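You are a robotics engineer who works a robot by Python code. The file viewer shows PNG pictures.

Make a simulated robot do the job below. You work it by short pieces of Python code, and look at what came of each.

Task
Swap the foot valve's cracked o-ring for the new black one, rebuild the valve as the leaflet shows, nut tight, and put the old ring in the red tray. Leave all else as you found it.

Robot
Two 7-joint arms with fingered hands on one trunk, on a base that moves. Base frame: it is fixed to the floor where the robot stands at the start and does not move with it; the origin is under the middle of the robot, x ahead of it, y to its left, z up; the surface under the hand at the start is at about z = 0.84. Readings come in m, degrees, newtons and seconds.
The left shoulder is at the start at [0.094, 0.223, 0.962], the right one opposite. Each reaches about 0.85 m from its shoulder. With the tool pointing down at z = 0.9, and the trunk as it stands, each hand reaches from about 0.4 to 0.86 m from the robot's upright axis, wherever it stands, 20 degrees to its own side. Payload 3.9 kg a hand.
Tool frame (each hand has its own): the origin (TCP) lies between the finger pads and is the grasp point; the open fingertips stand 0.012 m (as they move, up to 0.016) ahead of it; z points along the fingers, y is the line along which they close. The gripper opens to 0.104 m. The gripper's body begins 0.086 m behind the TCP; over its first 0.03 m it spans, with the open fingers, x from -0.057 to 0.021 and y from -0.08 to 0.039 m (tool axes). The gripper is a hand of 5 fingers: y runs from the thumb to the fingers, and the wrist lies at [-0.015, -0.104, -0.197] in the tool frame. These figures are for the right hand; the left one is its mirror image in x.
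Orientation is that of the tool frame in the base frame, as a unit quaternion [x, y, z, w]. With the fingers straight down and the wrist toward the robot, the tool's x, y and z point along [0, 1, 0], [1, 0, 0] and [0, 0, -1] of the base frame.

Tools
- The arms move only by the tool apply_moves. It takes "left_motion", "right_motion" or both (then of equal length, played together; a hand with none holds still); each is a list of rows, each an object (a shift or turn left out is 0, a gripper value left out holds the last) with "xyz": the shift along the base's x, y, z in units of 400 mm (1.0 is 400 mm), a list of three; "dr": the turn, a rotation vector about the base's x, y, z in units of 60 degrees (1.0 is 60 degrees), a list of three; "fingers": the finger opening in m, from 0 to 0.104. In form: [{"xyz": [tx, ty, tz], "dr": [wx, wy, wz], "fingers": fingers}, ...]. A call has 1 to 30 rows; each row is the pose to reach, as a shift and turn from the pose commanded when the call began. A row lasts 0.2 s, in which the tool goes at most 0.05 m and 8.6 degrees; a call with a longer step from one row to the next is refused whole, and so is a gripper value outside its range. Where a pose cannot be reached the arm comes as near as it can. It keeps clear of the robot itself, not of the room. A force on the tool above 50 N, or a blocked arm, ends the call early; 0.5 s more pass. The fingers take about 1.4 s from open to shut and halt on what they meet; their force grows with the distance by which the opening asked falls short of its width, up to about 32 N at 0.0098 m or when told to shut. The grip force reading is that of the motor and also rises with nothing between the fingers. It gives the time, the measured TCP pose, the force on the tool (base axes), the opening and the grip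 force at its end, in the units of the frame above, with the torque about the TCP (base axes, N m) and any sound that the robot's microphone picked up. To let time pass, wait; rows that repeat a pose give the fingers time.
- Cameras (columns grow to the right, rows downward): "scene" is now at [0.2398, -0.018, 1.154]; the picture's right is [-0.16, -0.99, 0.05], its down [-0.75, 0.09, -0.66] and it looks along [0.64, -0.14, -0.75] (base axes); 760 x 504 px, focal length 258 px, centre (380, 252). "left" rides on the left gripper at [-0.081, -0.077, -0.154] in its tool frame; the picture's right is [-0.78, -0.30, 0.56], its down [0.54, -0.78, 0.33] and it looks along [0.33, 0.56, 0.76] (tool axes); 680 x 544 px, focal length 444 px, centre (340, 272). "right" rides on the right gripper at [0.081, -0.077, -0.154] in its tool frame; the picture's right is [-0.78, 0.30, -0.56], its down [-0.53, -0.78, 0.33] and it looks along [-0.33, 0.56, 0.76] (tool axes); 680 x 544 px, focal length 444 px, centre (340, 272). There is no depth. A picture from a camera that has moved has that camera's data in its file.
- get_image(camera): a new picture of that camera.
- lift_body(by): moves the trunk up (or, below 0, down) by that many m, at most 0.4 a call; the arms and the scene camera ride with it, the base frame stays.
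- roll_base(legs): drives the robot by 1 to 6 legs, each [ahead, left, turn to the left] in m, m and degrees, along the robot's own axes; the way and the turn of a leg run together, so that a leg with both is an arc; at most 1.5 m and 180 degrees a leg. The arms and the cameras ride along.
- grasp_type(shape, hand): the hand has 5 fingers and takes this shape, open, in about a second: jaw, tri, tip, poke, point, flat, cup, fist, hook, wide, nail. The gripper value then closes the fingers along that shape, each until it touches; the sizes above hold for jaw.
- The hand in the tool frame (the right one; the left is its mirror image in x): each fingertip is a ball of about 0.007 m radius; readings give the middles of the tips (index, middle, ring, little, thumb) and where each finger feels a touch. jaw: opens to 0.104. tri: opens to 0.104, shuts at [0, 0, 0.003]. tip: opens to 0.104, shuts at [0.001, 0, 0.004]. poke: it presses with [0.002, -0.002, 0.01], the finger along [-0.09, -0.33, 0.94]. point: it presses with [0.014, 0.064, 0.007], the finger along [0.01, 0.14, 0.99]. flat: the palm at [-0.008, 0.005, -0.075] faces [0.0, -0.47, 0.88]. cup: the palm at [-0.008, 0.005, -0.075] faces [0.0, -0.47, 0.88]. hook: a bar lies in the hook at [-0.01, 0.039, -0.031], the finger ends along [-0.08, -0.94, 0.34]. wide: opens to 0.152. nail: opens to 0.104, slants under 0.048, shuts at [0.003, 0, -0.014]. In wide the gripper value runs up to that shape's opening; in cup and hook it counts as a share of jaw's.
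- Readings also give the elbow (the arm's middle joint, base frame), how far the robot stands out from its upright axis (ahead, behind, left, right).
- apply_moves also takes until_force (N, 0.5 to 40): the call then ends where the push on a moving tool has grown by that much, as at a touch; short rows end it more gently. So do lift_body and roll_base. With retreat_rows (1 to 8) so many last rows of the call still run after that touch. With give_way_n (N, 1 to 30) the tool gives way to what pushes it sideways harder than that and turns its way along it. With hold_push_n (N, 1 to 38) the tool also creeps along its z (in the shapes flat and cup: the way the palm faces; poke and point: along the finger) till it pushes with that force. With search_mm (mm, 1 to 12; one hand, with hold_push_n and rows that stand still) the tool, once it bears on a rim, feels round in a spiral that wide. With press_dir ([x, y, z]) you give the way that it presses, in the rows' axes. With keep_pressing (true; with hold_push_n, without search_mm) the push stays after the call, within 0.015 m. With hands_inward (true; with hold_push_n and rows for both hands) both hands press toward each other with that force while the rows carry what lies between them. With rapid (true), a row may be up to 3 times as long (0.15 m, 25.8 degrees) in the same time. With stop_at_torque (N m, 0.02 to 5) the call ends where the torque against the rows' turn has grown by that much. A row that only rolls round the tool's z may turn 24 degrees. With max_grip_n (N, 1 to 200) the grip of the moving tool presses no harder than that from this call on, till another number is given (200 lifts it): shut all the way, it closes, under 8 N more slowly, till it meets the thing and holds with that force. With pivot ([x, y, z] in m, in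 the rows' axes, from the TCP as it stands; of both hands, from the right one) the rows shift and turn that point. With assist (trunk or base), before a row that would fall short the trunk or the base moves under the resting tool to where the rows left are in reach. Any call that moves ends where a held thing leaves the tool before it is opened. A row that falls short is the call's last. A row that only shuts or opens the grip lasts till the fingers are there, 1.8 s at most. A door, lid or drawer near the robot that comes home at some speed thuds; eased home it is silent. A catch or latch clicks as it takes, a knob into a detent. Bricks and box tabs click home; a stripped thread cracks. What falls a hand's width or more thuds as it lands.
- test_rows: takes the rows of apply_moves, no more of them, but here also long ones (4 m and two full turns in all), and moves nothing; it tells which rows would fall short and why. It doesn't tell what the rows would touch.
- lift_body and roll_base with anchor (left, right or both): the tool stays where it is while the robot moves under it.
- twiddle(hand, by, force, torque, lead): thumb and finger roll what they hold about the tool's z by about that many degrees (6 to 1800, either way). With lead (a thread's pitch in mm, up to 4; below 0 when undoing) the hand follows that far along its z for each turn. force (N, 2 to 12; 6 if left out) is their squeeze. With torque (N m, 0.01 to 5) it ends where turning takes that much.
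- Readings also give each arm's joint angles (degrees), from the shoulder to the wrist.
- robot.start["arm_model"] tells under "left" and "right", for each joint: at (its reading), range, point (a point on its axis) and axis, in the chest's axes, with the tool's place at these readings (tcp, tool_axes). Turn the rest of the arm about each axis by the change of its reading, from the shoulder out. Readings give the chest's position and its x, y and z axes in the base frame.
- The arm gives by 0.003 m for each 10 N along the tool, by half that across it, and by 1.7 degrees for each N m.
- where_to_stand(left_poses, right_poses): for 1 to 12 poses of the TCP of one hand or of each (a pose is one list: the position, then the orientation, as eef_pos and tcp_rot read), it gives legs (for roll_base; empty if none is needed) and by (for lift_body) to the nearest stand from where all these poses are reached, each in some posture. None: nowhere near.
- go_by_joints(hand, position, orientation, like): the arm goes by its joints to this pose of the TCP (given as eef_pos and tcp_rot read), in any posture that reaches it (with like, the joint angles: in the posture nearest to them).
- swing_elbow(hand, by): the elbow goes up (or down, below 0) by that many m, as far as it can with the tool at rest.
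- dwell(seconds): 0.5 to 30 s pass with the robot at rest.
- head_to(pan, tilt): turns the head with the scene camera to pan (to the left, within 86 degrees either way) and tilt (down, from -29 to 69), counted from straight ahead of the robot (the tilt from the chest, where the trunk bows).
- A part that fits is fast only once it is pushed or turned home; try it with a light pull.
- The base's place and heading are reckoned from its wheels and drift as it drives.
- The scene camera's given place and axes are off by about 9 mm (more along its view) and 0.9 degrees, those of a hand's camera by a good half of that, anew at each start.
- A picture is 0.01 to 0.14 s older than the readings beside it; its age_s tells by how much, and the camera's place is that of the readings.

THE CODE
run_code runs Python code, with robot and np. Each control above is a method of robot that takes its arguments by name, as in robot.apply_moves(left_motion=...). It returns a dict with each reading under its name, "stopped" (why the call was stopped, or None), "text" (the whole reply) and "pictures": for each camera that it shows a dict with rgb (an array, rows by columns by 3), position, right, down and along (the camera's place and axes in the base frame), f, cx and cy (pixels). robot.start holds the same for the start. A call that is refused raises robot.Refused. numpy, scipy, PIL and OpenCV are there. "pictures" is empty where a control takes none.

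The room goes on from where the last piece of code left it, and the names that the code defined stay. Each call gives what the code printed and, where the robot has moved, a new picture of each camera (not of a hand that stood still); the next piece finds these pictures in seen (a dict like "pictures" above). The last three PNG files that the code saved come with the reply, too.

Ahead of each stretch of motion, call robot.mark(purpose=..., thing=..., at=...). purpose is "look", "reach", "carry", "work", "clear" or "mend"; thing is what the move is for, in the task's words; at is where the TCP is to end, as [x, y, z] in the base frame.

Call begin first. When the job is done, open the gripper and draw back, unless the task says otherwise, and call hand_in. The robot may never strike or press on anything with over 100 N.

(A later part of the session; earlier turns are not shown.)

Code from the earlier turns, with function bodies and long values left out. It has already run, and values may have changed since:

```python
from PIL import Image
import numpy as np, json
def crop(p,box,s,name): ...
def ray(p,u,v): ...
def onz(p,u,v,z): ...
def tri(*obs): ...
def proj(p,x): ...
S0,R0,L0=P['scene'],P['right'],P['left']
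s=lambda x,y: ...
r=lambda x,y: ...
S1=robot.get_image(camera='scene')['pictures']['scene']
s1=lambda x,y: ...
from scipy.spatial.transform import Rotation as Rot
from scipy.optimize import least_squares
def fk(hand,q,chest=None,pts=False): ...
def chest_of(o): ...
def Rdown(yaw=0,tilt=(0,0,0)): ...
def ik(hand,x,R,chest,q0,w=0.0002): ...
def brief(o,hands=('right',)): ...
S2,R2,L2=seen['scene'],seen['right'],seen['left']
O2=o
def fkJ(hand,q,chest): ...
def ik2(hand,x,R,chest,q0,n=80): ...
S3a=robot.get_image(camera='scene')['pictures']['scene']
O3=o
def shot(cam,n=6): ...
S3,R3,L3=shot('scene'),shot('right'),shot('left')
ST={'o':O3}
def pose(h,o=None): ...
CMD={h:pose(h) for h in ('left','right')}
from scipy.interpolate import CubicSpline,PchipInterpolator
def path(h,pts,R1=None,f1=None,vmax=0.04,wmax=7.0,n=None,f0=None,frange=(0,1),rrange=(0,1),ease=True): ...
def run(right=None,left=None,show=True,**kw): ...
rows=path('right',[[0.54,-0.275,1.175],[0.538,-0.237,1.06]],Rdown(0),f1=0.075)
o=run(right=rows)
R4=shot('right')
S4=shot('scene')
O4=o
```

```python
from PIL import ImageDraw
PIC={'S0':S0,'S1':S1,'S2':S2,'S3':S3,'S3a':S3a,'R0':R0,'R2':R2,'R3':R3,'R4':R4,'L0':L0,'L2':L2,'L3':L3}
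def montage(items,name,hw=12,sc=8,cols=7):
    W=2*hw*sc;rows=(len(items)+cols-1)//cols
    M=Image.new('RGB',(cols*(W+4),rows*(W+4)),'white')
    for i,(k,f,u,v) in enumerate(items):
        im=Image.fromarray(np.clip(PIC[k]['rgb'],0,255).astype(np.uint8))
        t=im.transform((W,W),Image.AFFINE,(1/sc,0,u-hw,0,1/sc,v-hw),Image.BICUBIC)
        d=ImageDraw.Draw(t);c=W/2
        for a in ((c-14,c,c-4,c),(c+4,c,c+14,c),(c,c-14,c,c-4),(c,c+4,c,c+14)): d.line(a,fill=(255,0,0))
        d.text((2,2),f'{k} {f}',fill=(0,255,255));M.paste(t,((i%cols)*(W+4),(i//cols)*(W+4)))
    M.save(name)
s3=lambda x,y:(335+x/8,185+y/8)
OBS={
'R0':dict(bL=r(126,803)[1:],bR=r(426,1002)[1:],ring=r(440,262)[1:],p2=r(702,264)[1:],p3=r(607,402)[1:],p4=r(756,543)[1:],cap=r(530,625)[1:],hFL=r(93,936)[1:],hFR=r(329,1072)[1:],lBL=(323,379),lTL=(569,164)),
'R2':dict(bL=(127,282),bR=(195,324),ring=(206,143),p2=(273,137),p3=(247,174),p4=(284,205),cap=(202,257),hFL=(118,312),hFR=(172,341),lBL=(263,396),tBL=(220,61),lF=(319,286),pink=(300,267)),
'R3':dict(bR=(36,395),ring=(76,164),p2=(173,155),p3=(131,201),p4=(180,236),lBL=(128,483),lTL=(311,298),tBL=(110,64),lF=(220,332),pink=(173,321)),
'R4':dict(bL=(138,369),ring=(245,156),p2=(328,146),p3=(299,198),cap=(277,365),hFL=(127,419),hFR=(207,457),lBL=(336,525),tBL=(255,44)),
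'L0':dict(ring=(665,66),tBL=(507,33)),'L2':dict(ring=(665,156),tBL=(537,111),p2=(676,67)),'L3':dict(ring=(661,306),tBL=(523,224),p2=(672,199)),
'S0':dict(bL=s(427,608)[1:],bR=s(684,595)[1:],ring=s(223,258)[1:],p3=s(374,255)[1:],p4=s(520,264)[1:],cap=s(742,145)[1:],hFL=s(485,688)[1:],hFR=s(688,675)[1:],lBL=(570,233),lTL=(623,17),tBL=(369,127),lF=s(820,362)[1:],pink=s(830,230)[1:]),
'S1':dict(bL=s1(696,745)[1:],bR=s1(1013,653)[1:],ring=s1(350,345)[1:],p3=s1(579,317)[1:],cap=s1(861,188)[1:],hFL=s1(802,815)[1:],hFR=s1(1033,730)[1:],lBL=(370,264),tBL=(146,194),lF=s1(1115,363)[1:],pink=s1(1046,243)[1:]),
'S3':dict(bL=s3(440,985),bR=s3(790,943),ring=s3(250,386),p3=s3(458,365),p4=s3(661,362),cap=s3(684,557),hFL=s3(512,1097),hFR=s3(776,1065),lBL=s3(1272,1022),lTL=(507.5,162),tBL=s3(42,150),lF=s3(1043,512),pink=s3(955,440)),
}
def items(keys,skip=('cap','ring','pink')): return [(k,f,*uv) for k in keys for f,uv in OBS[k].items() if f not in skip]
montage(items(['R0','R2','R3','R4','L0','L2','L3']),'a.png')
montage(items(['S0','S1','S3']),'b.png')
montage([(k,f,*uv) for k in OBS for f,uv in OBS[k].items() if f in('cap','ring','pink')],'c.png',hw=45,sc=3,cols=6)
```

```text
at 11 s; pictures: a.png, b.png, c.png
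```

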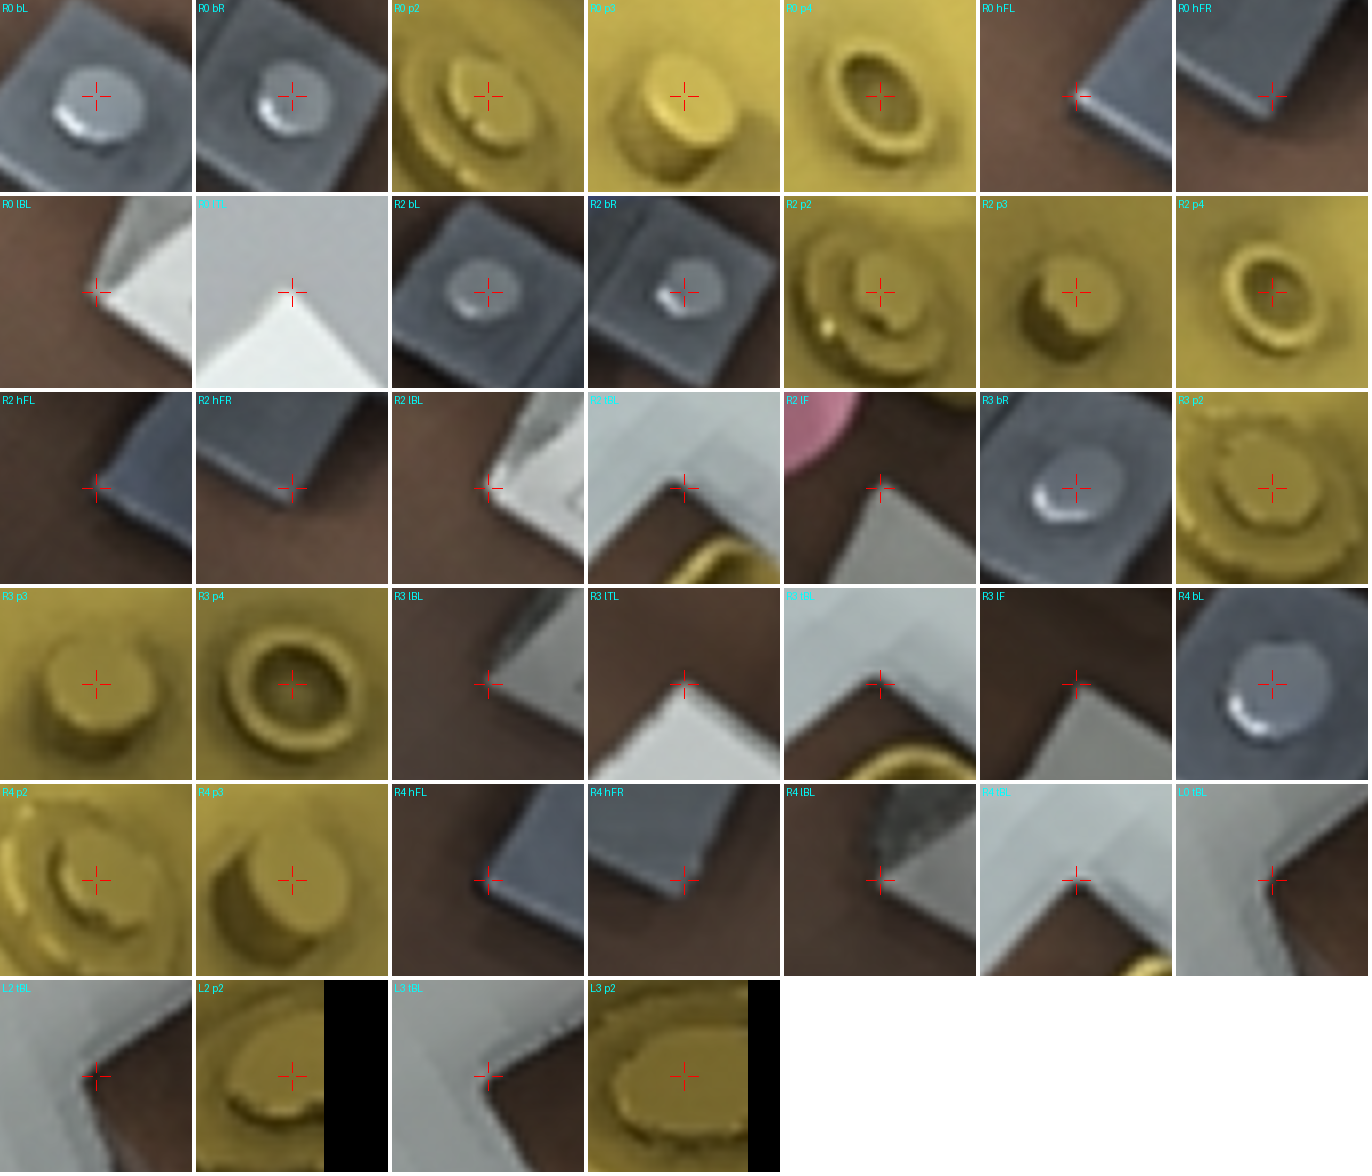

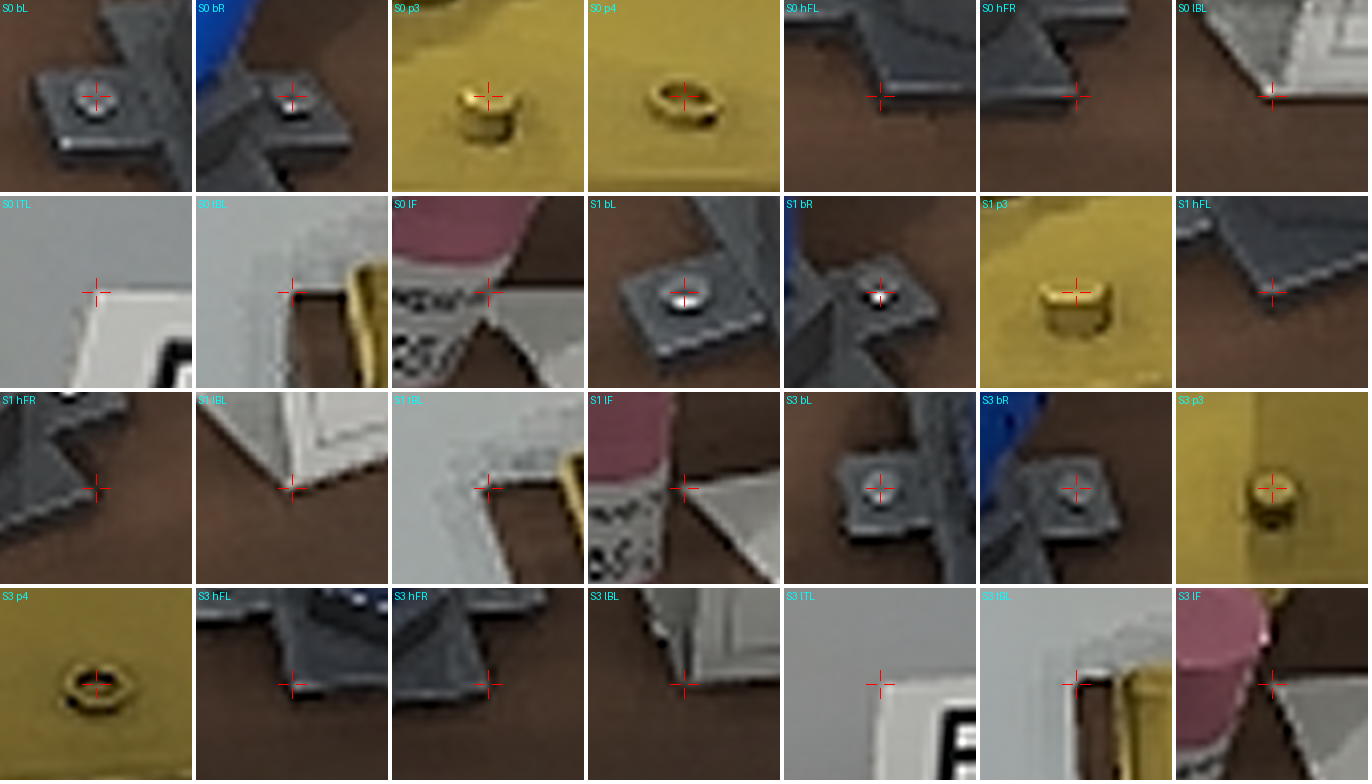

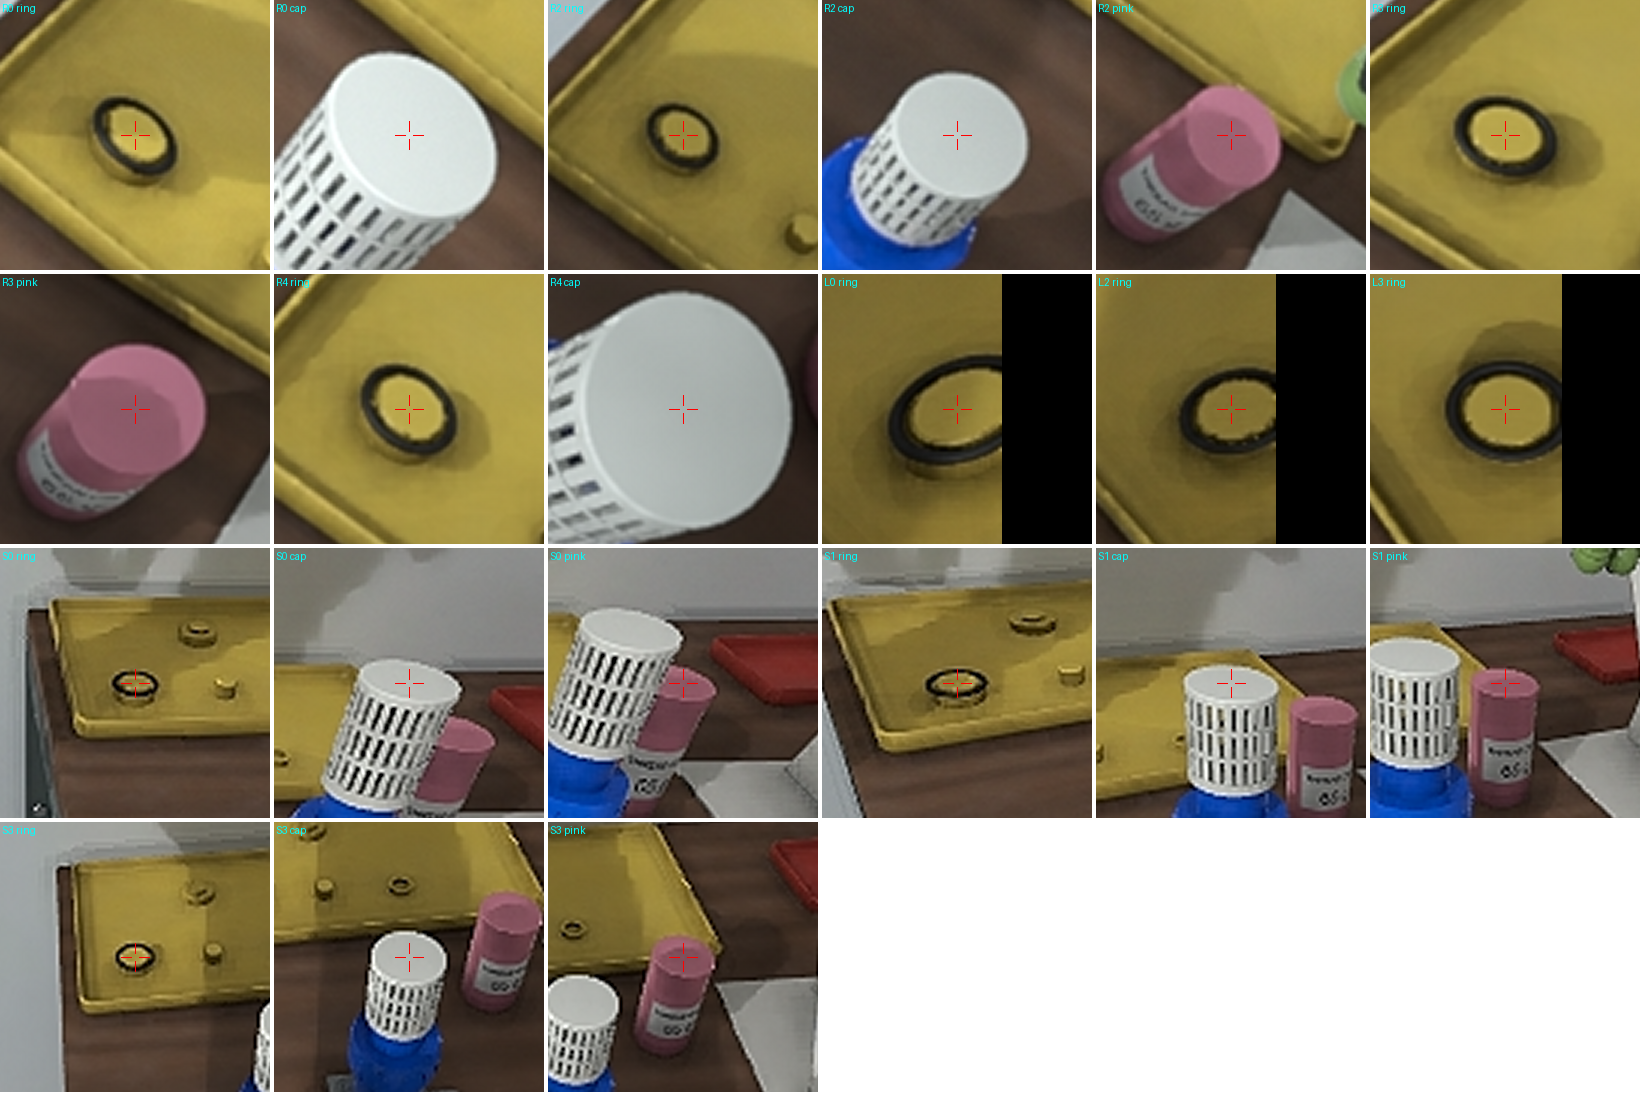

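```python
def adj(k,f,du,dv): u,v=OBS[k][f];OBS[k][f]=(u+du,v+dv)
for a in [('R0','bL',.7,.6),('R0','bR',.7,.3),('R0','p2',.6,.6),('R0','p3',.7,.4),('R0','hFR',-.4,1.6),('R2','bL',0,-.6),('R2','bR',1.1,-.5),('R2','p2',1,-.3),('R2','p3',.5,0),('R2','p4',0,.4),('R2','hFR',0,.8),('R2','tBL',-1.2,-1.2),('R2','lF',.3,-.8),('R3','bR',.9,-1),('R3','p2',0,-1),('R3','p3',.5,0),('R3','p4',.5,.4),('R3','tBL',-.3,-1.2),('R3','lF',.8,-.3),('R3','lTL',0,-.8),('R4','bL',1.2,0),('R4','p2',1.6,-.5),('R4','p3',.7,0),('R4','hFR',-.3,1.5),('L0','tBL',-1,0),('L2','tBL',-2,0),('L3','tBL',-1,.5),('R2','cap',1.3,0),('R4','cap',1.8,0),('R0','cap',1,0),('S0','hFL',.5,-.6),('S0','hFR',0,-.3),('S1','tBL',-1.3,-.6),('S3','tBL',0,-.6),('L0','ring',-1,0),('L2','ring',0,.5),('L3','ring',.5,.5)]: adj(*a)
for k,f in (('S0','lF'),('S0','pink'),('L2','p2'),('L3','p2')): OBS[k].pop(f)
STAND={k:(0 if k in('S0','S1','S2','R0','R2','L0','L2') else 1) for k in PIC}
def corr(p,m,n=np.zeros(6),drift=None):
    Rc=np.array([p['right'],p['down'],p['along']]).T
    U,_,Vt=np.linalg.svd(Rc);Rc=U@Vt
    pos=np.array(p['position'])+Rc@m[:3]+n[:3];R=Rot.from_rotvec(n[3:]).as_matrix()@Rc@Rot.from_rotvec(m[3:]).as_matrix()
    if drift is not None:
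        Rz=Rot.from_euler('z',drift[2]).as_matrix();pos=Rz@pos+[drift[0],drift[1],0];R=Rz@R
    q=dict(p);q.update(position=pos,right=R[:,0],down=R[:,1],along=R[:,2]);return q
EXTRA=[]   # (picture, world point from the robot's readings, u, v, sigma px)
PRIOR=[]   # functions of the point dict giving residuals
def BA(verbose=True):
    keys=list(OBS);feats=sorted({f for k in keys for f in OBS[k] if sum(f in OBS[j] for j in keys)>1})
    X0=np.array([tri(*[(PIC[k],*OBS[k][f]) for k in keys if f in OBS[k]])[0] for f in feats])
    nk=len(keys)
    def un(x): return {c:x[6*i:6*i+6] for i,c in enumerate('SRL')},x[18:21],x[21:21+6*nk].reshape(nk,6),dict(zip(feats,x[21+6*nk:].reshape(-1,3)))
    def cams(x):
        M,dr,N,X=un(x);return {k:corr(PIC[k],M[k[0]],N[i],dr if STAND.get(k,1)==0 else None) for i,k in enumerate(keys)}
    def f(x):
        M,dr,N,X=un(x);Cc=cams(x);res=[]
        for k in keys:
            for ft,uv in OBS[k].items():
                if ft in X: res+=list((proj(Cc[k],X[ft])-uv)/0.6)
        for k,w,u,v,sg in EXTRA: res+=list((proj(corr(PIC[k],M[k[0]]),w)-(u,v))/sg)
        for c in 'SRL':
            sc=1 if c=='S' else .6
            res+=list(M[c][:3]/(0.006*sc))+list(M[c][3:]/np.radians(0.6*sc))
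        res+=list(dr/[0.003,0.003,0.005])+list((N[:,:3]/0.0005).ravel())+list((N[:,3:]/np.radians(0.12)).ravel())
        res+=list(((X['bL']+X['bR'])/2-X['cap'])[:2]/0.0007)+[(X['bL'][2]-X['bR'][2])/.0003,(X['hFL'][2]-X['hFR'][2])/.0003,(X['tBL'][2]-X['lBL'][2])/.0015,(X['tBL'][2]-X['lF'][2])/.0015]
        for g in PRIOR: res+=list(g(X))
        return np.array(res)
    rr=least_squares(f,np.r_[np.zeros(21+6*nk),X0.ravel()],loss='soft_l1',f_scale=2,x_scale=0.001)
    M,dr,N,X=un(rr.x);cov=np.sqrt(np.diag(np.linalg.inv(rr.jac.T@rr.jac)));sd=un(cov)
    if verbose:
        print('cost',rr.cost,len(rr.fun),'drift',dr)
        for c in M: print(c,M[c][:3]*1000,np.degrees(M[c][3:]),'sd',sd[0][c][:3]*1000)
        for ft in feats: print(ft,X[ft],'sd mm',np.round(sd[3][ft]*1000,1))
    return M,X,cams(rr.x)
MNT,X,CAM=BA()
def cc(p,c): return corr(p,MNT[c])
def tips(h,o):
    p,R=pose(h,o);return p+np.array(o[h+'_fingertips'])@R.T
def overlay(p,box,sc,name,pts=(),curves=(),gain=1.0):
    im=Image.fromarray(np.clip(np.array(p['rgb'],float)*gain,0,255).astype(np.uint8)).crop(box)
    im=im.resize((int(im.width*sc),int(im.height*sc)),Image.BICUBIC);d=ImageDraw.Draw(im)
    T=lambda x:tuple((proj(p,x)-box[:2])*sc)
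    for x in pts:
        u,v=T(x);d.line((u-6,v,u+6,v),fill=(255,0,0));d.line((u,v-6,u,v+6),fill=(255,0,0))
    for c in curves:
        for x in c:
            u,v=T(x);d.ellipse((u-1,v-1,u+1,v+1),fill=(255,0,255))
    im.save(name)
def circ(c,rad,n=48): return [np.array([c[0]+rad*np.cos(a),c[1]+rad*np.sin(a),c[2]]) for a in np.linspace(0,2*np.pi,n,endpoint=False)]
def ball(p,c,rad=0.007):
    d=c-p['position'];d/=np.linalg.norm(d);a=np.cross(d,[0.3,0.2,1]);a/=np.linalg.norm(a);b=np.cross(d,a)
    return [c+rad*(a*np.cos(t)+b*np.sin(t)) for t in np.linspace(0,2*np.pi,24)]
p=cc(R4,'R');tp=tips('right',O4)
overlay(p,(110,220,410,510),4,'a.png',pts=list(tp[[0,1,4]])+[X['cap']],curves=[ball(p,t) for t in tp[[0,1,4]]]+[circ(X['cap'],0.02)])
```

```text
cost 33.86975794308327 255 drift [-0.0011  0.0014  0.0017]
S [ 0.8118 11.0786  6.6243] [ 0.1931 -0.9745 -0.081 ] sd [2.1956 3.13   2.2366]
R [ 2.8679 -1.6465 -5.5395] [ 0.1885 -0.0452  0.1519] sd [2.5208 2.5455 2.4424]
L [ 0.8069  2.3649 -2.6282] [-0.2193 -0.1298  0.1005] sd [2.996  2.8943 2.9532]
bL [ 0.5475 -0.1872  0.8456] sd mm [2.3 2.4 3.6]
bR [ 0.5442 -0.2819  0.8455] sd mm [2.4 2.5 3.6]
cap [ 0.545  -0.2345  1.0031] sd mm [2.3 2.4 3.2]
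hFL [ 0.512  -0.1987  0.843 ] sd mm [2.3 2.4 3.6]
hFR [ 0.5103 -0.268   0.843 ] sd mm [2.3 2.5 3.6]
lBL [ 0.5049 -0.4043  0.8377] sd mm [2.5 2.7 3.7]
lF [ 0.6979 -0.418   0.8362] sd mm [2.9 3.  4. ]
lTL [ 0.6553 -0.415   1.1011] sd mm [2.5 2.6 3.1]
p2 [ 0.8805 -0.2414  0.8506] sd mm [3.8 3.  4.3]
p3 [ 0.7844 -0.2381  0.8493] sd mm [3.1 2.8 3.8]
p4 [ 0.7813 -0.3101  0.8439] sd mm [3.2 2.9 4. ]
pink [ 0.6478 -0.35    0.9251] sd mm [2.6 2.6 3.7]
ring [ 0.7859 -0.1654  0.8501] sd mm [3.  2.8 3.6]
tBL [ 0.9589 -0.1031  0.8358] sd mm [3.6 3.1 3.9]
at 11 s; pictures: a.png
```

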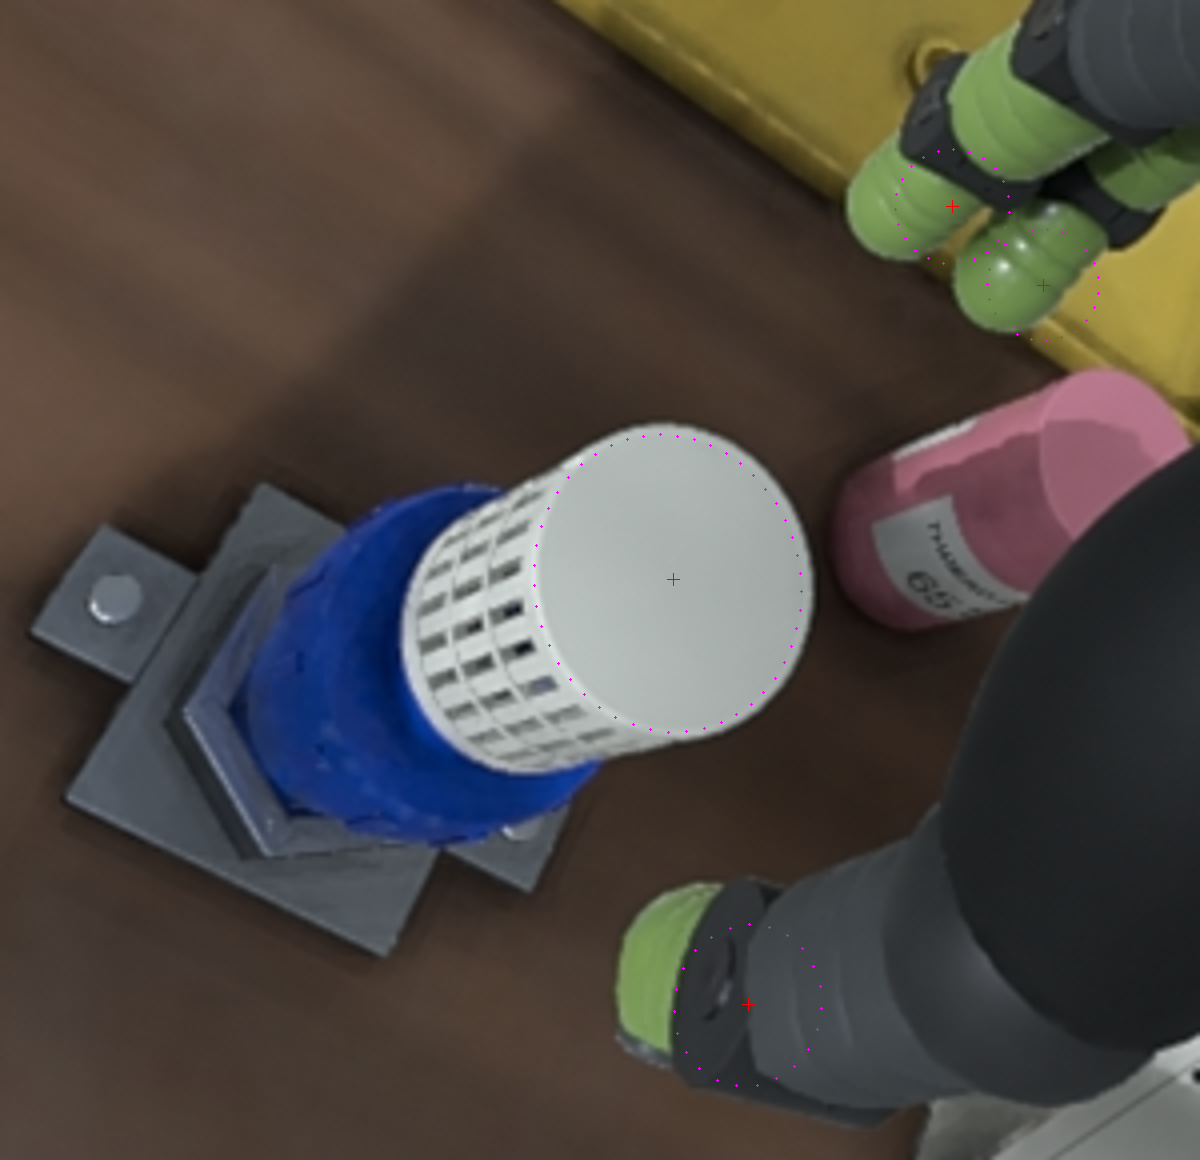

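```python
PIC['S4']=S4
O0=robot.start
it=[]
for k,oo,hs in (('R0',O0,['right']),('R4',O4,['right']),('L0',O0,['left']),('S0',O0,['right','left']),('S1',O0,['right']),('S2',O2,['right']),('S3',O3,['right','left']),('S4',O4,['right'])):
    for h in hs:
        tp=tips(h,oo)
        for i in (0,1,4):
            uv=proj(cc(PIC[k],k[0]),tp[i])
            if 0<uv[0]<760 and 0<uv[1]<540: it.append((k,f'{h[0]}{i}',*uv))
for i,x in enumerate(it): print(i,x)
montage([x for x in it if x[0][0]!='S'],'a.png',hw=40,sc=4,cols=3)
montage([x for x in it if x[0][0]=='S'],'b.png',hw=16,sc=7,cols=6)
```

```text
0 ('R0', 'r0', np.float64(355.00266283635204), np.float64(250.37679580572467))
1 ('R0', 'r1', np.float64(378.7287832067409), np.float64(267.7916967005954))
2 ('R0', 'r4', np.float64(279.8023994632895), np.float64(502.07865394537174))
3 ('R4', 'r0', np.float64(348.11683421841917), np.float64(271.73857866153406))
4 ('R4', 'r1', np.float64(370.83164326212506), np.float64(291.29069961062385))
5 ('R4', 'r4', np.float64(297.1019491064578), np.float64(471.0491380727917))
6 ('L0', 'l0', np.float64(320.9782295885718), np.float64(239.70590518914258))
7 ('L0', 'l1', np.float64(296.6457503083267), np.float64(255.89726253531816))
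8 ('L0', 'l4', np.float64(391.9589675918816), np.float64(487.7060498748084))
9 ('S0', 'r0', np.float64(621.2000305758397), np.float64(80.30072625516198))
10 ('S0', 'r1', np.float64(635.005284502909), np.float64(81.72789913998935))
11 ('S0', 'l0', np.float64(231.4845368015613), np.float64(23.001624835729245))
12 ('S0', 'l1', np.float64(216.82653900533455), np.float64(22.56599475771904))
13 ('S0', 'l4', np.float64(191.87270026810245), np.float64(43.5947487795855))
14 ('S1', 'r0', np.float64(344.93957398332884), np.float64(156.22868198995587))
15 ('S1', 'r1', np.float64(355.01316520116364), np.float64(156.8172440964134))
16 ('S1', 'r4', np.float64(419.57796856984993), np.float64(194.0260796487207))
17 ('S2', 'r0', np.float64(308.3511967607164), np.float64(215.74609626512404))
18 ('S2', 'r1', np.float64(317.11940014585707), np.float64(214.75116511168432))
19 ('S2', 'r4', np.float64(356.89379164976276), np.float64(235.0839602365215))
20 ('S3', 'r0', np.float64(531.7819340620387), np.float64(88.16967718549702))
21 ('S3', 'r1', np.float64(542.4562697529295), np.float64(88.67436459725826))
22 ('S3', 'r4', np.float64(602.7661450093142), np.float64(118.32823282722902))
23 ('S3', 'l0', np.float64(258.89886125715884), np.float64(59.4216096412965))
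24 ('S3', 'l1', np.float64(248.51647606957906), np.float64(59.660057920801535))
25 ('S3', 'l4', np.float64(238.5765340302594), np.float64(75.9758868847139))
26 ('S4', 'r0', np.float64(415.35601735169007), np.float64(216.09578967609062))
27 ('S4', 'r1', np.float64(424.9397438617646), np.float64(216.160709028748))
28 ('S4', 'r4', np.float64(438.09351311523824), np.float64(255.7462707783435))
at 11 s; pictures: a.png, b.png
```

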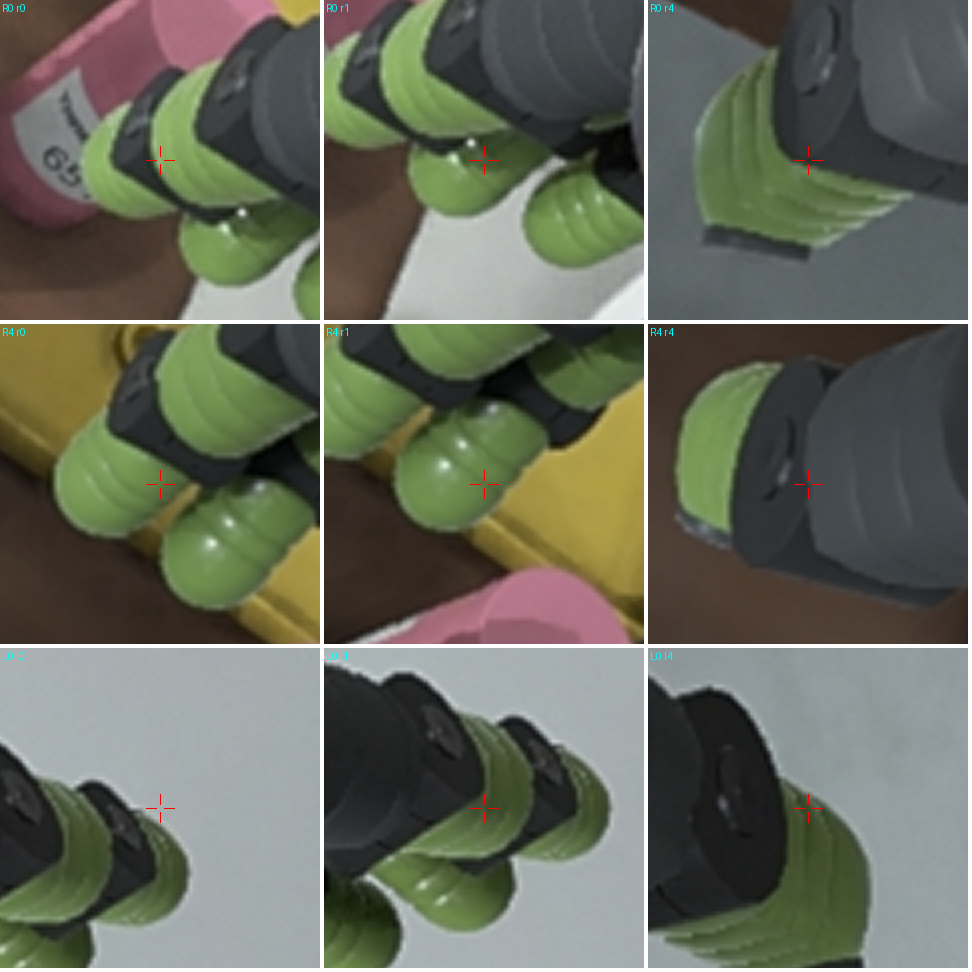

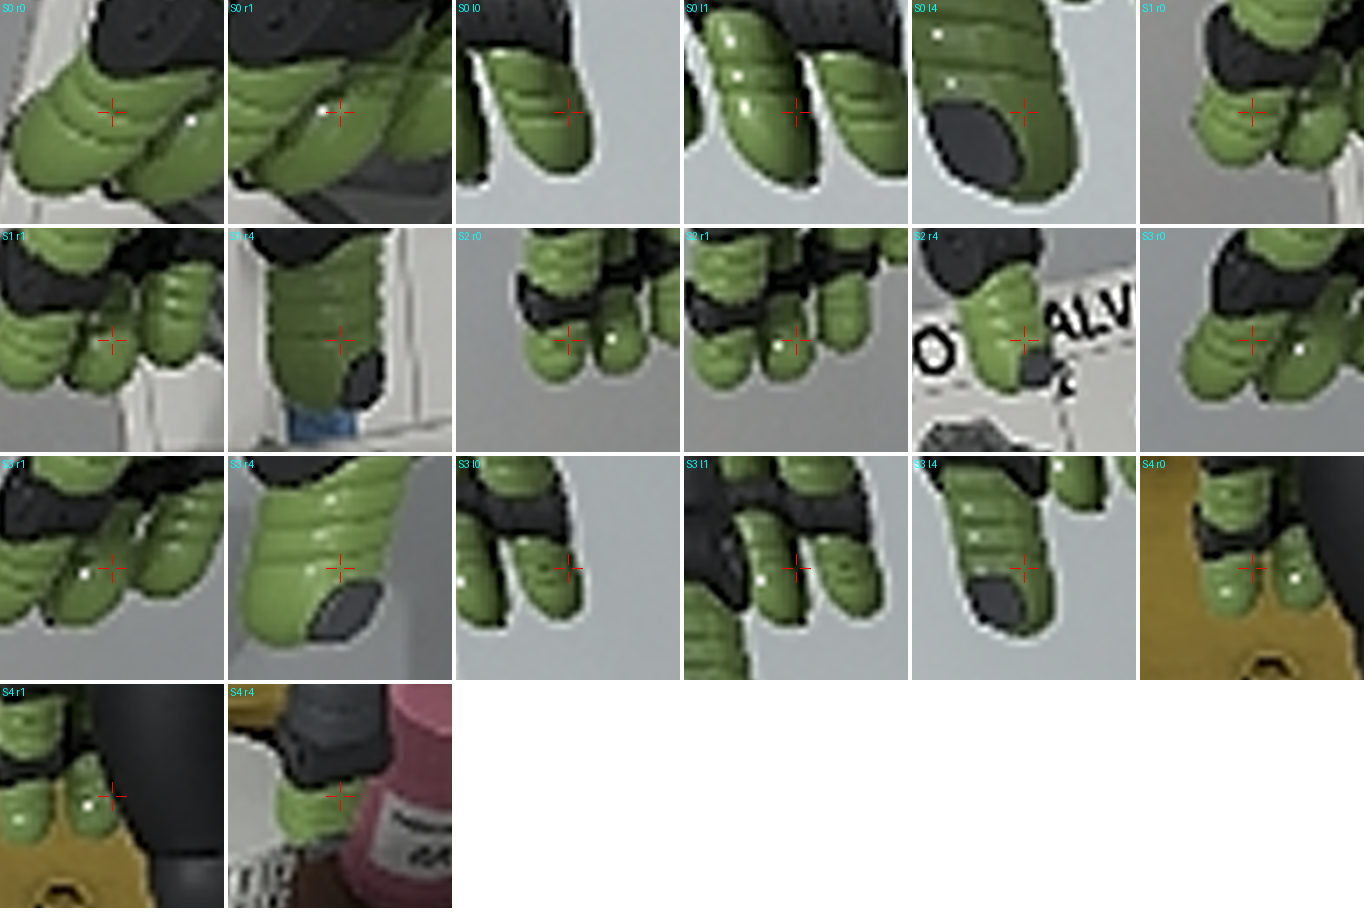

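```python
OO={'R0':O0,'R4':O4,'L0':O0,'S0':O0,'S1':O0,'S2':O2,'S3':O3,'S4':O4}
off={0:(-6.3,1.5),1:(-5.8,.8),3:(-12.7,-.2),4:(-9.2,-1.2),6:(-6.3,16),7:(-5.3,17.5),9:(-7.1,5.1),11:(-1.6,4),12:(-2.6,4.4),14:(-2.7,2.6),15:(-1.3,2.4),17:(-2,2.4),18:(-.9,2.1),20:(-4.9,4),21:(-4,3.4),23:(-1.9,3.1),24:(-1.9,4.1),26:(-3.3,3.3),27:(-2.4,2)}
EXTRA.clear()
for i,d in off.items():
    k,f,u,v=it[i];w=tips('right' if f[0]=='r' else 'left',OO[k])[int(f[1])]
    EXTRA.append((k,w,u+d[0],v+d[1],1.5 if k[0]=='S' else 3.0))
MNT,X,CAM=BA()
for k,w,u,v,sg in EXTRA: print(k,np.round(proj(cc(PIC[k],k[0]),w)-(u,v),1),end='; ')
ax=X['cap'][:2]
zt=X['cap'][2]
cv=[circ([*ax,z],rd) for z,rd in ((zt,0.021),(zt-0.048,0.021),(zt-0.072,0.028),(zt-0.098,0.028))]
overlay(CAM['S1'],(240,175,330,305),8,'a.png',curves=cv)
overlay(CAM['R0'],(130,140,320,320),6,'b.png',curves=cv)
```

```text
cost 43.418254769794856 293 drift [-0.001   0.0017  0.0018]
S [2.1117 8.3569 4.743 ] [ 0.2906 -0.6991  0.0519] sd [1.3686 1.3003 0.9612]
R [ 6.7052 -2.0958 -7.5868] [0.0551 0.1115 0.2867] sd [1.0062 0.9025 1.3289]
L [ 3.647  -4.536  -3.9665] [-0.1691 -0.1914  0.4136] sd [1.5813 1.4987 2.5992]
bL [ 0.5483 -0.1904  0.849 ] sd mm [1.3 1.  1.9]
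bR [ 0.5447 -0.2852  0.849 ] sd mm [1.4 1.2 1.9]
cap [ 0.5456 -0.2376  1.0067] sd mm [1.2 1.  1.3]
hFL [ 0.5128 -0.2018  0.8463] sd mm [1.3 1.1 2. ]
hFR [ 0.5109 -0.2712  0.8464] sd mm [1.3 1.2 2. ]
lBL [ 0.5048 -0.4075  0.8416] sd mm [1.4 1.5 2. ]
lF [ 0.6978 -0.422   0.8404] sd mm [2.  1.6 2.4]
lTL [ 0.6549 -0.4183  1.1054] sd mm [1.5 1.2 1.2]
p2 [ 0.8812 -0.2461  0.8546] sd mm [3.1 1.3 2.9]
p3 [ 0.7852 -0.2423  0.8532] sd mm [2.2 1.2 2.3]
p4 [ 0.7816 -0.3144  0.8479] sd mm [2.3 1.3 2.5]
pink [ 0.6479 -0.3536  0.9292] sd mm [1.7 1.2 2.1]
ring [ 0.7875 -0.1696  0.8534] sd mm [2.1 1.1 2.1]
tBL [ 0.9597 -0.1081  0.8399] sd mm [2.8 1.4 2.2]
R0 [-2.6 -1.4]; R0 [-3.1 -1. ]; R4 [3.6 0.1]; R4 [0.2 0.9]; L0 [ 1.2 -1.6]; L0 [ 0.6 -3.5]; S0 [0.9 0. ]; S0 [-0.5  0.3]; S0 [ 0.5 -0.1]; S1 [0.4 0.7]; S1 [-1.   0.8]; S2 [ 0.1 -0. ]; S2 [-1.   0.2]; S3 [ 0.9 -0.3]; S3 [-0.1  0.2]; S3 [-0.1 -0. ]; S3 [-0.1 -1. ]; S4 [ 1.  -1.1]; S4 [0.1 0.2];
at 11 s; pictures: a.png, b.png
```

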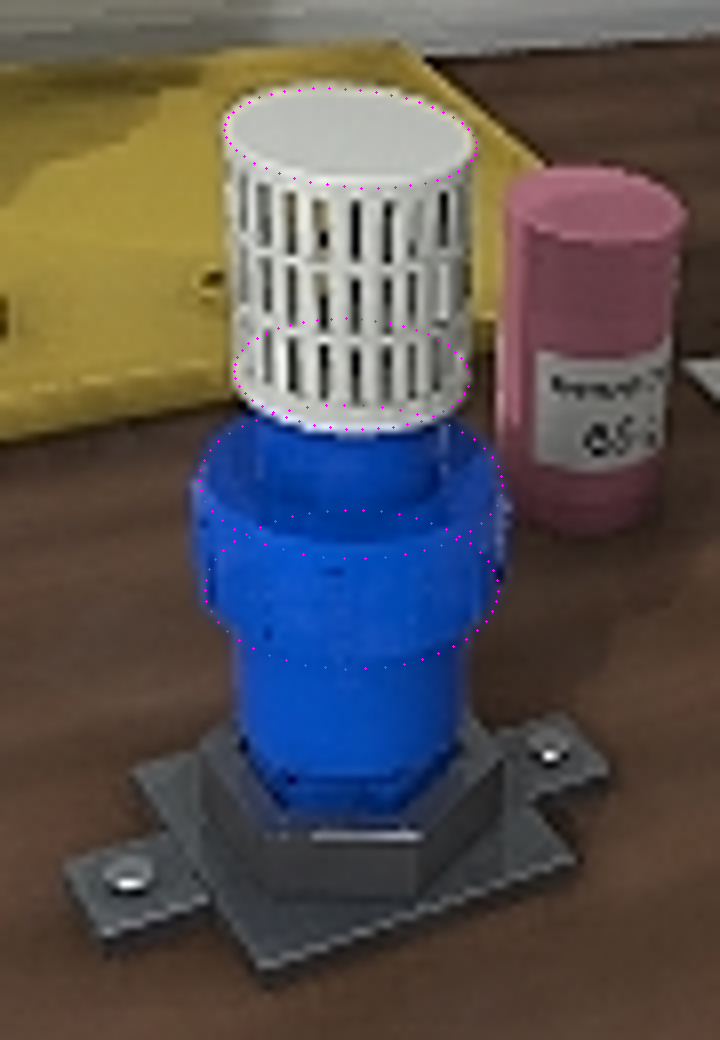

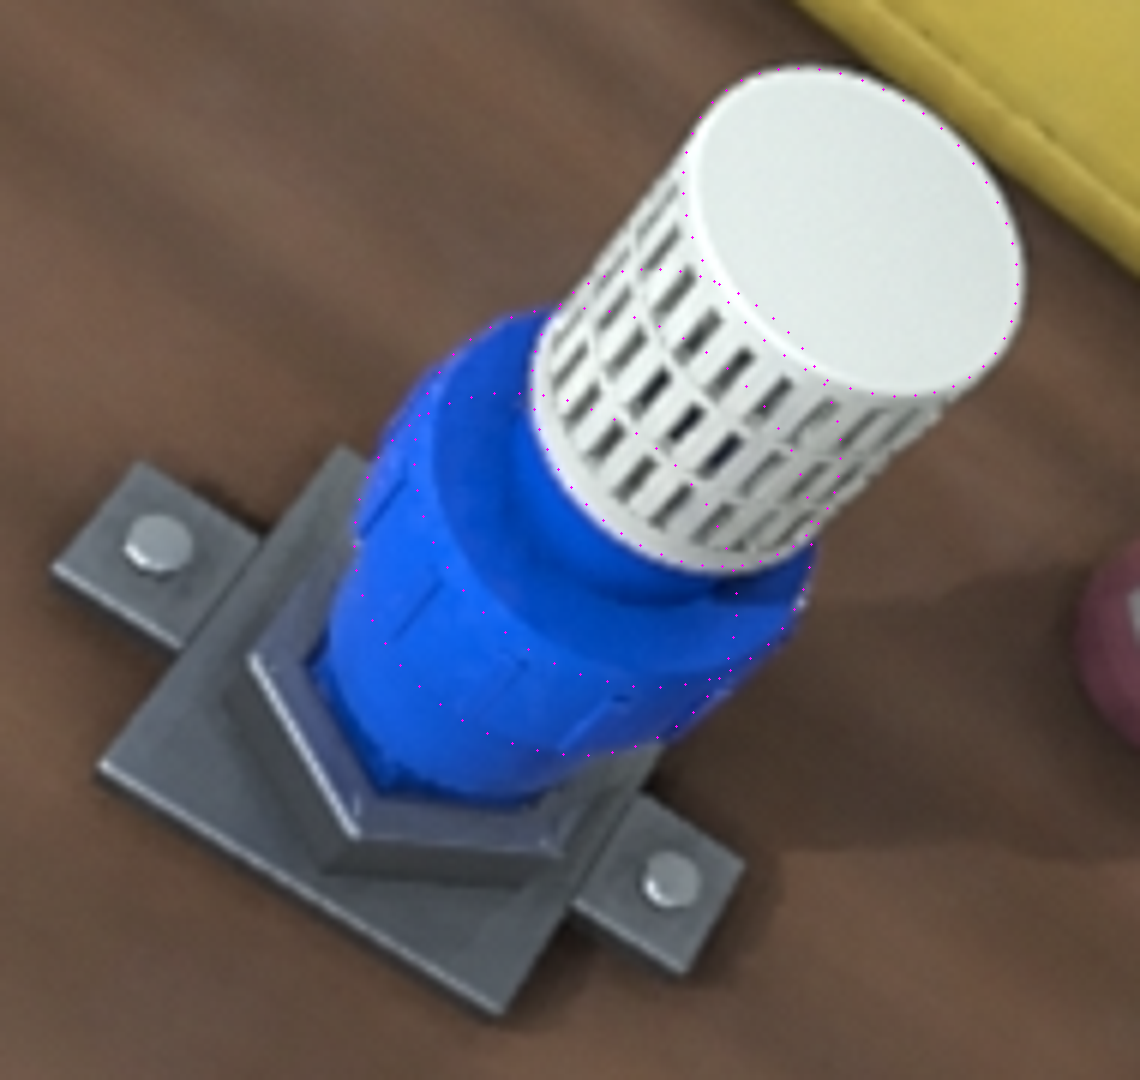

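```python
AX=np.array([0.5458,-0.2376])
robot.mark(purpose='reach',thing='strainer',at=[*AX,0.988])
p=pose('right')[0]; print(CMD['right'][0],p)
rows=path('right',[[AX[0],AX[1],1.025],[AX[0],AX[1],0.988]],Rdown(0),f1=0.06,vmax=0.022,frange=(0.4,1))
o=run(right=rows)
R5=shot('right');O5=o
p=cc(R5,'R');tp=tips('right',o)
overlay(p,(150,230,450,530),4,'a.png',pts=list(tp[[0,1,4]])+[X['cap']],curves=[ball(p,t) for t in tp[[0,1,4]]]+[circ(X['cap'],0.0213),circ(X['cap']-[0,0,0.0485],0.0213)])
print(tp)
```

```text
[ 0.538 -0.237  1.06 ] [ 0.5365 -0.2366  1.0621]
t 12.6 stopped: None
right pos [0.5446, -0.2368, 0.9905] q [0.706, 0.708, -0.001, 0.0] F [-0.2, 0.5, 0.0] T [-0.01, 0.0, -0.02] w 0.0593 gf 0.1 
  j [103.8, 47.8, -88.3, 134.6, -116.0, 89.6, -93.4] elbow [0.4025, -0.5536, 1.1771]
  > right joints allow a turn about the tool's z of: [300.0, -50.0]
[[ 0.5819 -0.229   0.9858]
 [ 0.5818 -0.2453  0.9866]
 [ 0.5372 -0.2613  1.0461]
 [ 0.5368 -0.2726  1.0521]
 [ 0.5087 -0.237   0.9875]]
at 13 s; pictures: scene, right, a.png
```

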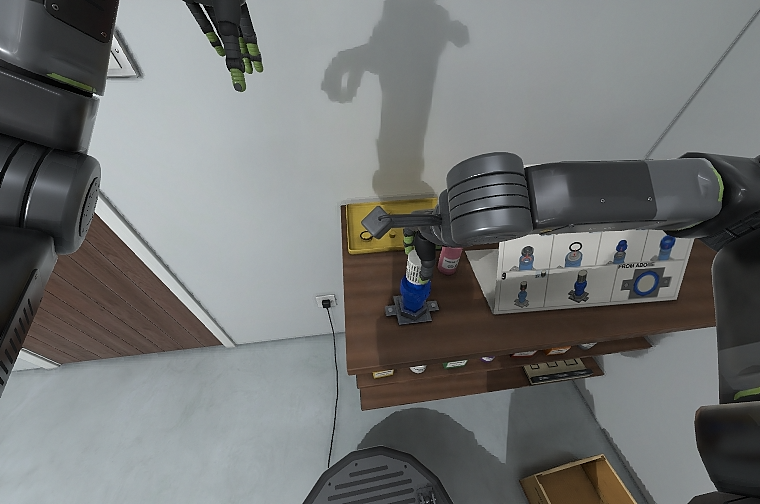

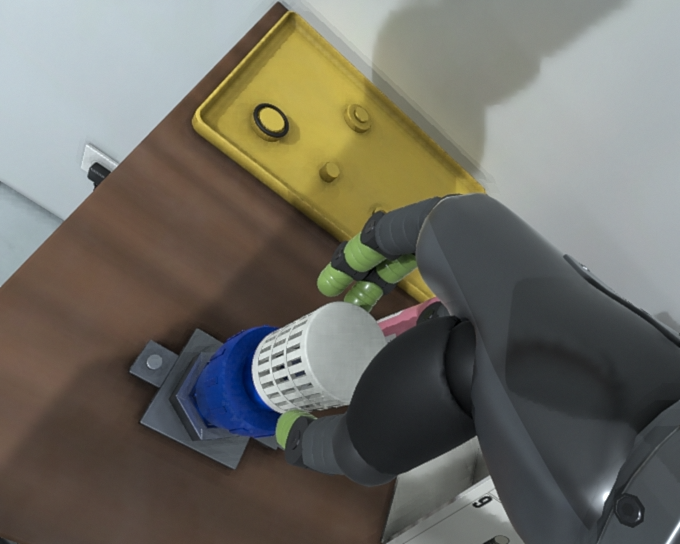

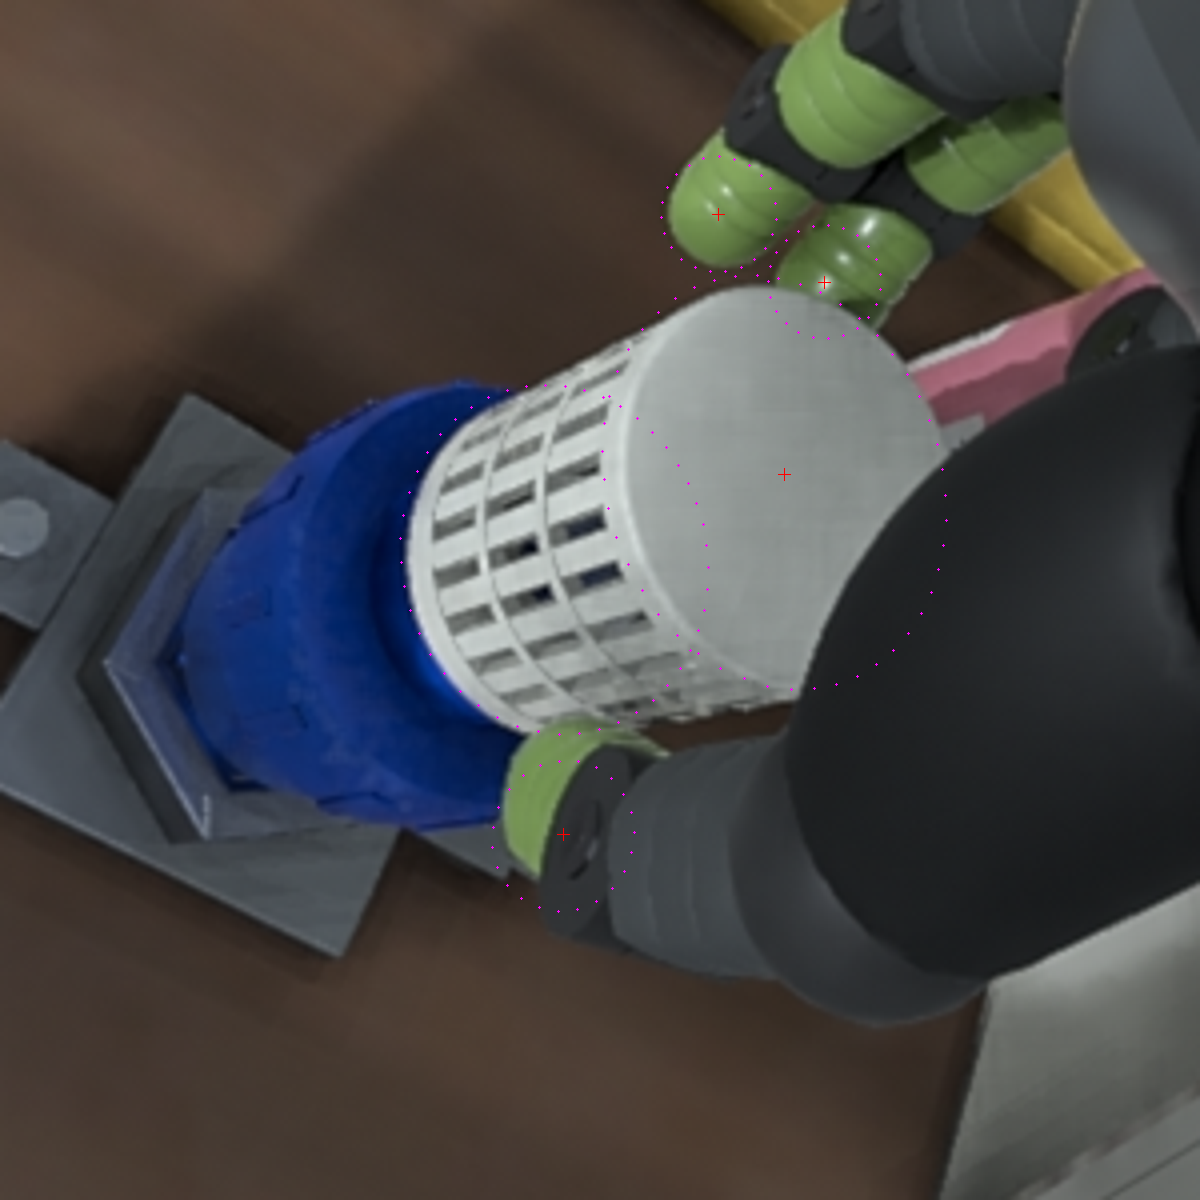

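```python
CMD['right']=(CMD['right'][0]+[-0.0013,0.0006,0.0022],CMD['right'][1])
def grip(h,w,force=None,n=1,**kw):
    if force is not None: kw['max_grip_n']=force
    return run(**{h:[{'fingers':w}]*n},**kw)
o=grip('right',0.0,12)
print(o['text'])
G_str=pose('right');Og=o
robot.mark(purpose='work',thing='strainer',at=[*AX,0.998])
p=CMD['right'][0]
o=run(right=path('right',[p+[0,0,0.008]],n=4,ease=False),until_force=8)
R6=shot('right');S6=shot('scene');O6=o
crop(R6,(110,250,410,500),4,'a.png')
```

```text
t 14.2 stopped: None
right pos [0.5448, -0.2371, 0.99] q [0.706, 0.708, -0.001, 0.0] F [0.0, -0.7, 0.1] T [0.01, -0.02, 0.03] w 0.0365 gf 8.4 
  j [103.7, 47.9, -88.4, 134.6, -116.1, 89.6, -93.4] elbow [0.4025, -0.5536, 1.1771]
  > right_touch: [[0.0059, 0.0192, 0.0035], [-0.0074, 0.0201, 0.0027], -, -, [-0.0003, -0.0213, 0.0027]]
  > right joints allow a turn about the tool's z of: [300.0, -50.0]
time: 14.2
left_eef_pos: [0.7379, -0.0014, 1.2405]
left_tcp_rot: [0.707, 0.707, -0.002, 0.0]
left_ft_force: [-0.1, -0.7, 0.2]
left_mean force: [-0.1, -0.04, 0.04]
left_wrist_torque: [-0.01, -0.02, -0.02]
left_grip_width: 0.1037
left_grip_force: 0.1
left_shape: jaw
left_fingertips: [[-0.0056, 0.0579, 0.0033], [0.0106, 0.0588, 0.0033], [0.0282, 0.0602, 0.0002], [0.043, 0.0575, -0.0195], [0.001, -0.0586, 0.002]]
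left_joint angles: [104.6, 7.6, -39.3, 61.7, 41.4, -111.5, 32.0]
left_elbow: [0.4882, 0.1531, 1.2088]
right_eef_pos: [0.5448, -0.2371, 0.99]
right_tcp_rot: [0.706, 0.708, -0.001, 0.0]
right_ft_force: [0.0, -0.7, 0.1]
right_mean force: [0.02, 0.18, -0.1]
right_wrist_torque: [0.01, -0.02, 0.03]
right_grip_width: 0.0365
right_grip_force: 8.4
right_shape: tri
right_fingertips: [[0.0092, 0.0232, 0.0037], [-0.0094, 0.0247, 0.003], [-0.025, -0.007, -0.0584], [-0.0361, -0.0077, -0.0636], [0.0001, -0.0273, 0.0027]]
right_touch: [[0.0059, 0.0192, 0.0035], [-0.0074, 0.0201, 0.0027], -, -, [-0.0003, -0.0213, 0.0027]]
right_joint angles: [103.7, 47.9, -88.4, 134.6, -116.1, 89.6, -93.4]
right_elbow: [0.4025, -0.5536, 1.1771]
right joints allow a turn about the tool's z of: [300.0, -50.0]
trunk travel left (down, up): [-0.253, 0.138]
robot x, y, heading: [0.1393, -0.1015, 0.0]
stands out: [0.673, 0.392, 0.331, 0.518]
chest position: [0.1356, -0.101, 1.1374]
chest axes: [[0.9974, 0.0022, -0.072], [-0.0021, 1.0, 0.0008], [0.072, -0.0006, 0.9974]]
head pan, tilt: [-10.1, 41.9]
t 15.5 stopped: None
right pos [0.5444, -0.237, 0.9988] q [0.706, 0.708, -0.001, 0.0] F [-0.2, -0.3, -1.3] T [0.01, -0.03, -0.02] w 0.035 gf 11.8 
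  j [104.7, 47.7, -87.5, 134.3, -114.5, 90.2, -93.9] elbow [0.4024, -0.5514, 1.1779]
  > right_touch: [[0.0057, 0.0175, 0.0036], [-0.0073, 0.0182, 0.0043], -, -, [0.0003, -0.0218, 0.0028]]
  > right joints allow a turn about the tool's z of: [300.0, -50.0]
at 16 s; pictures: scene, right, a.png
```

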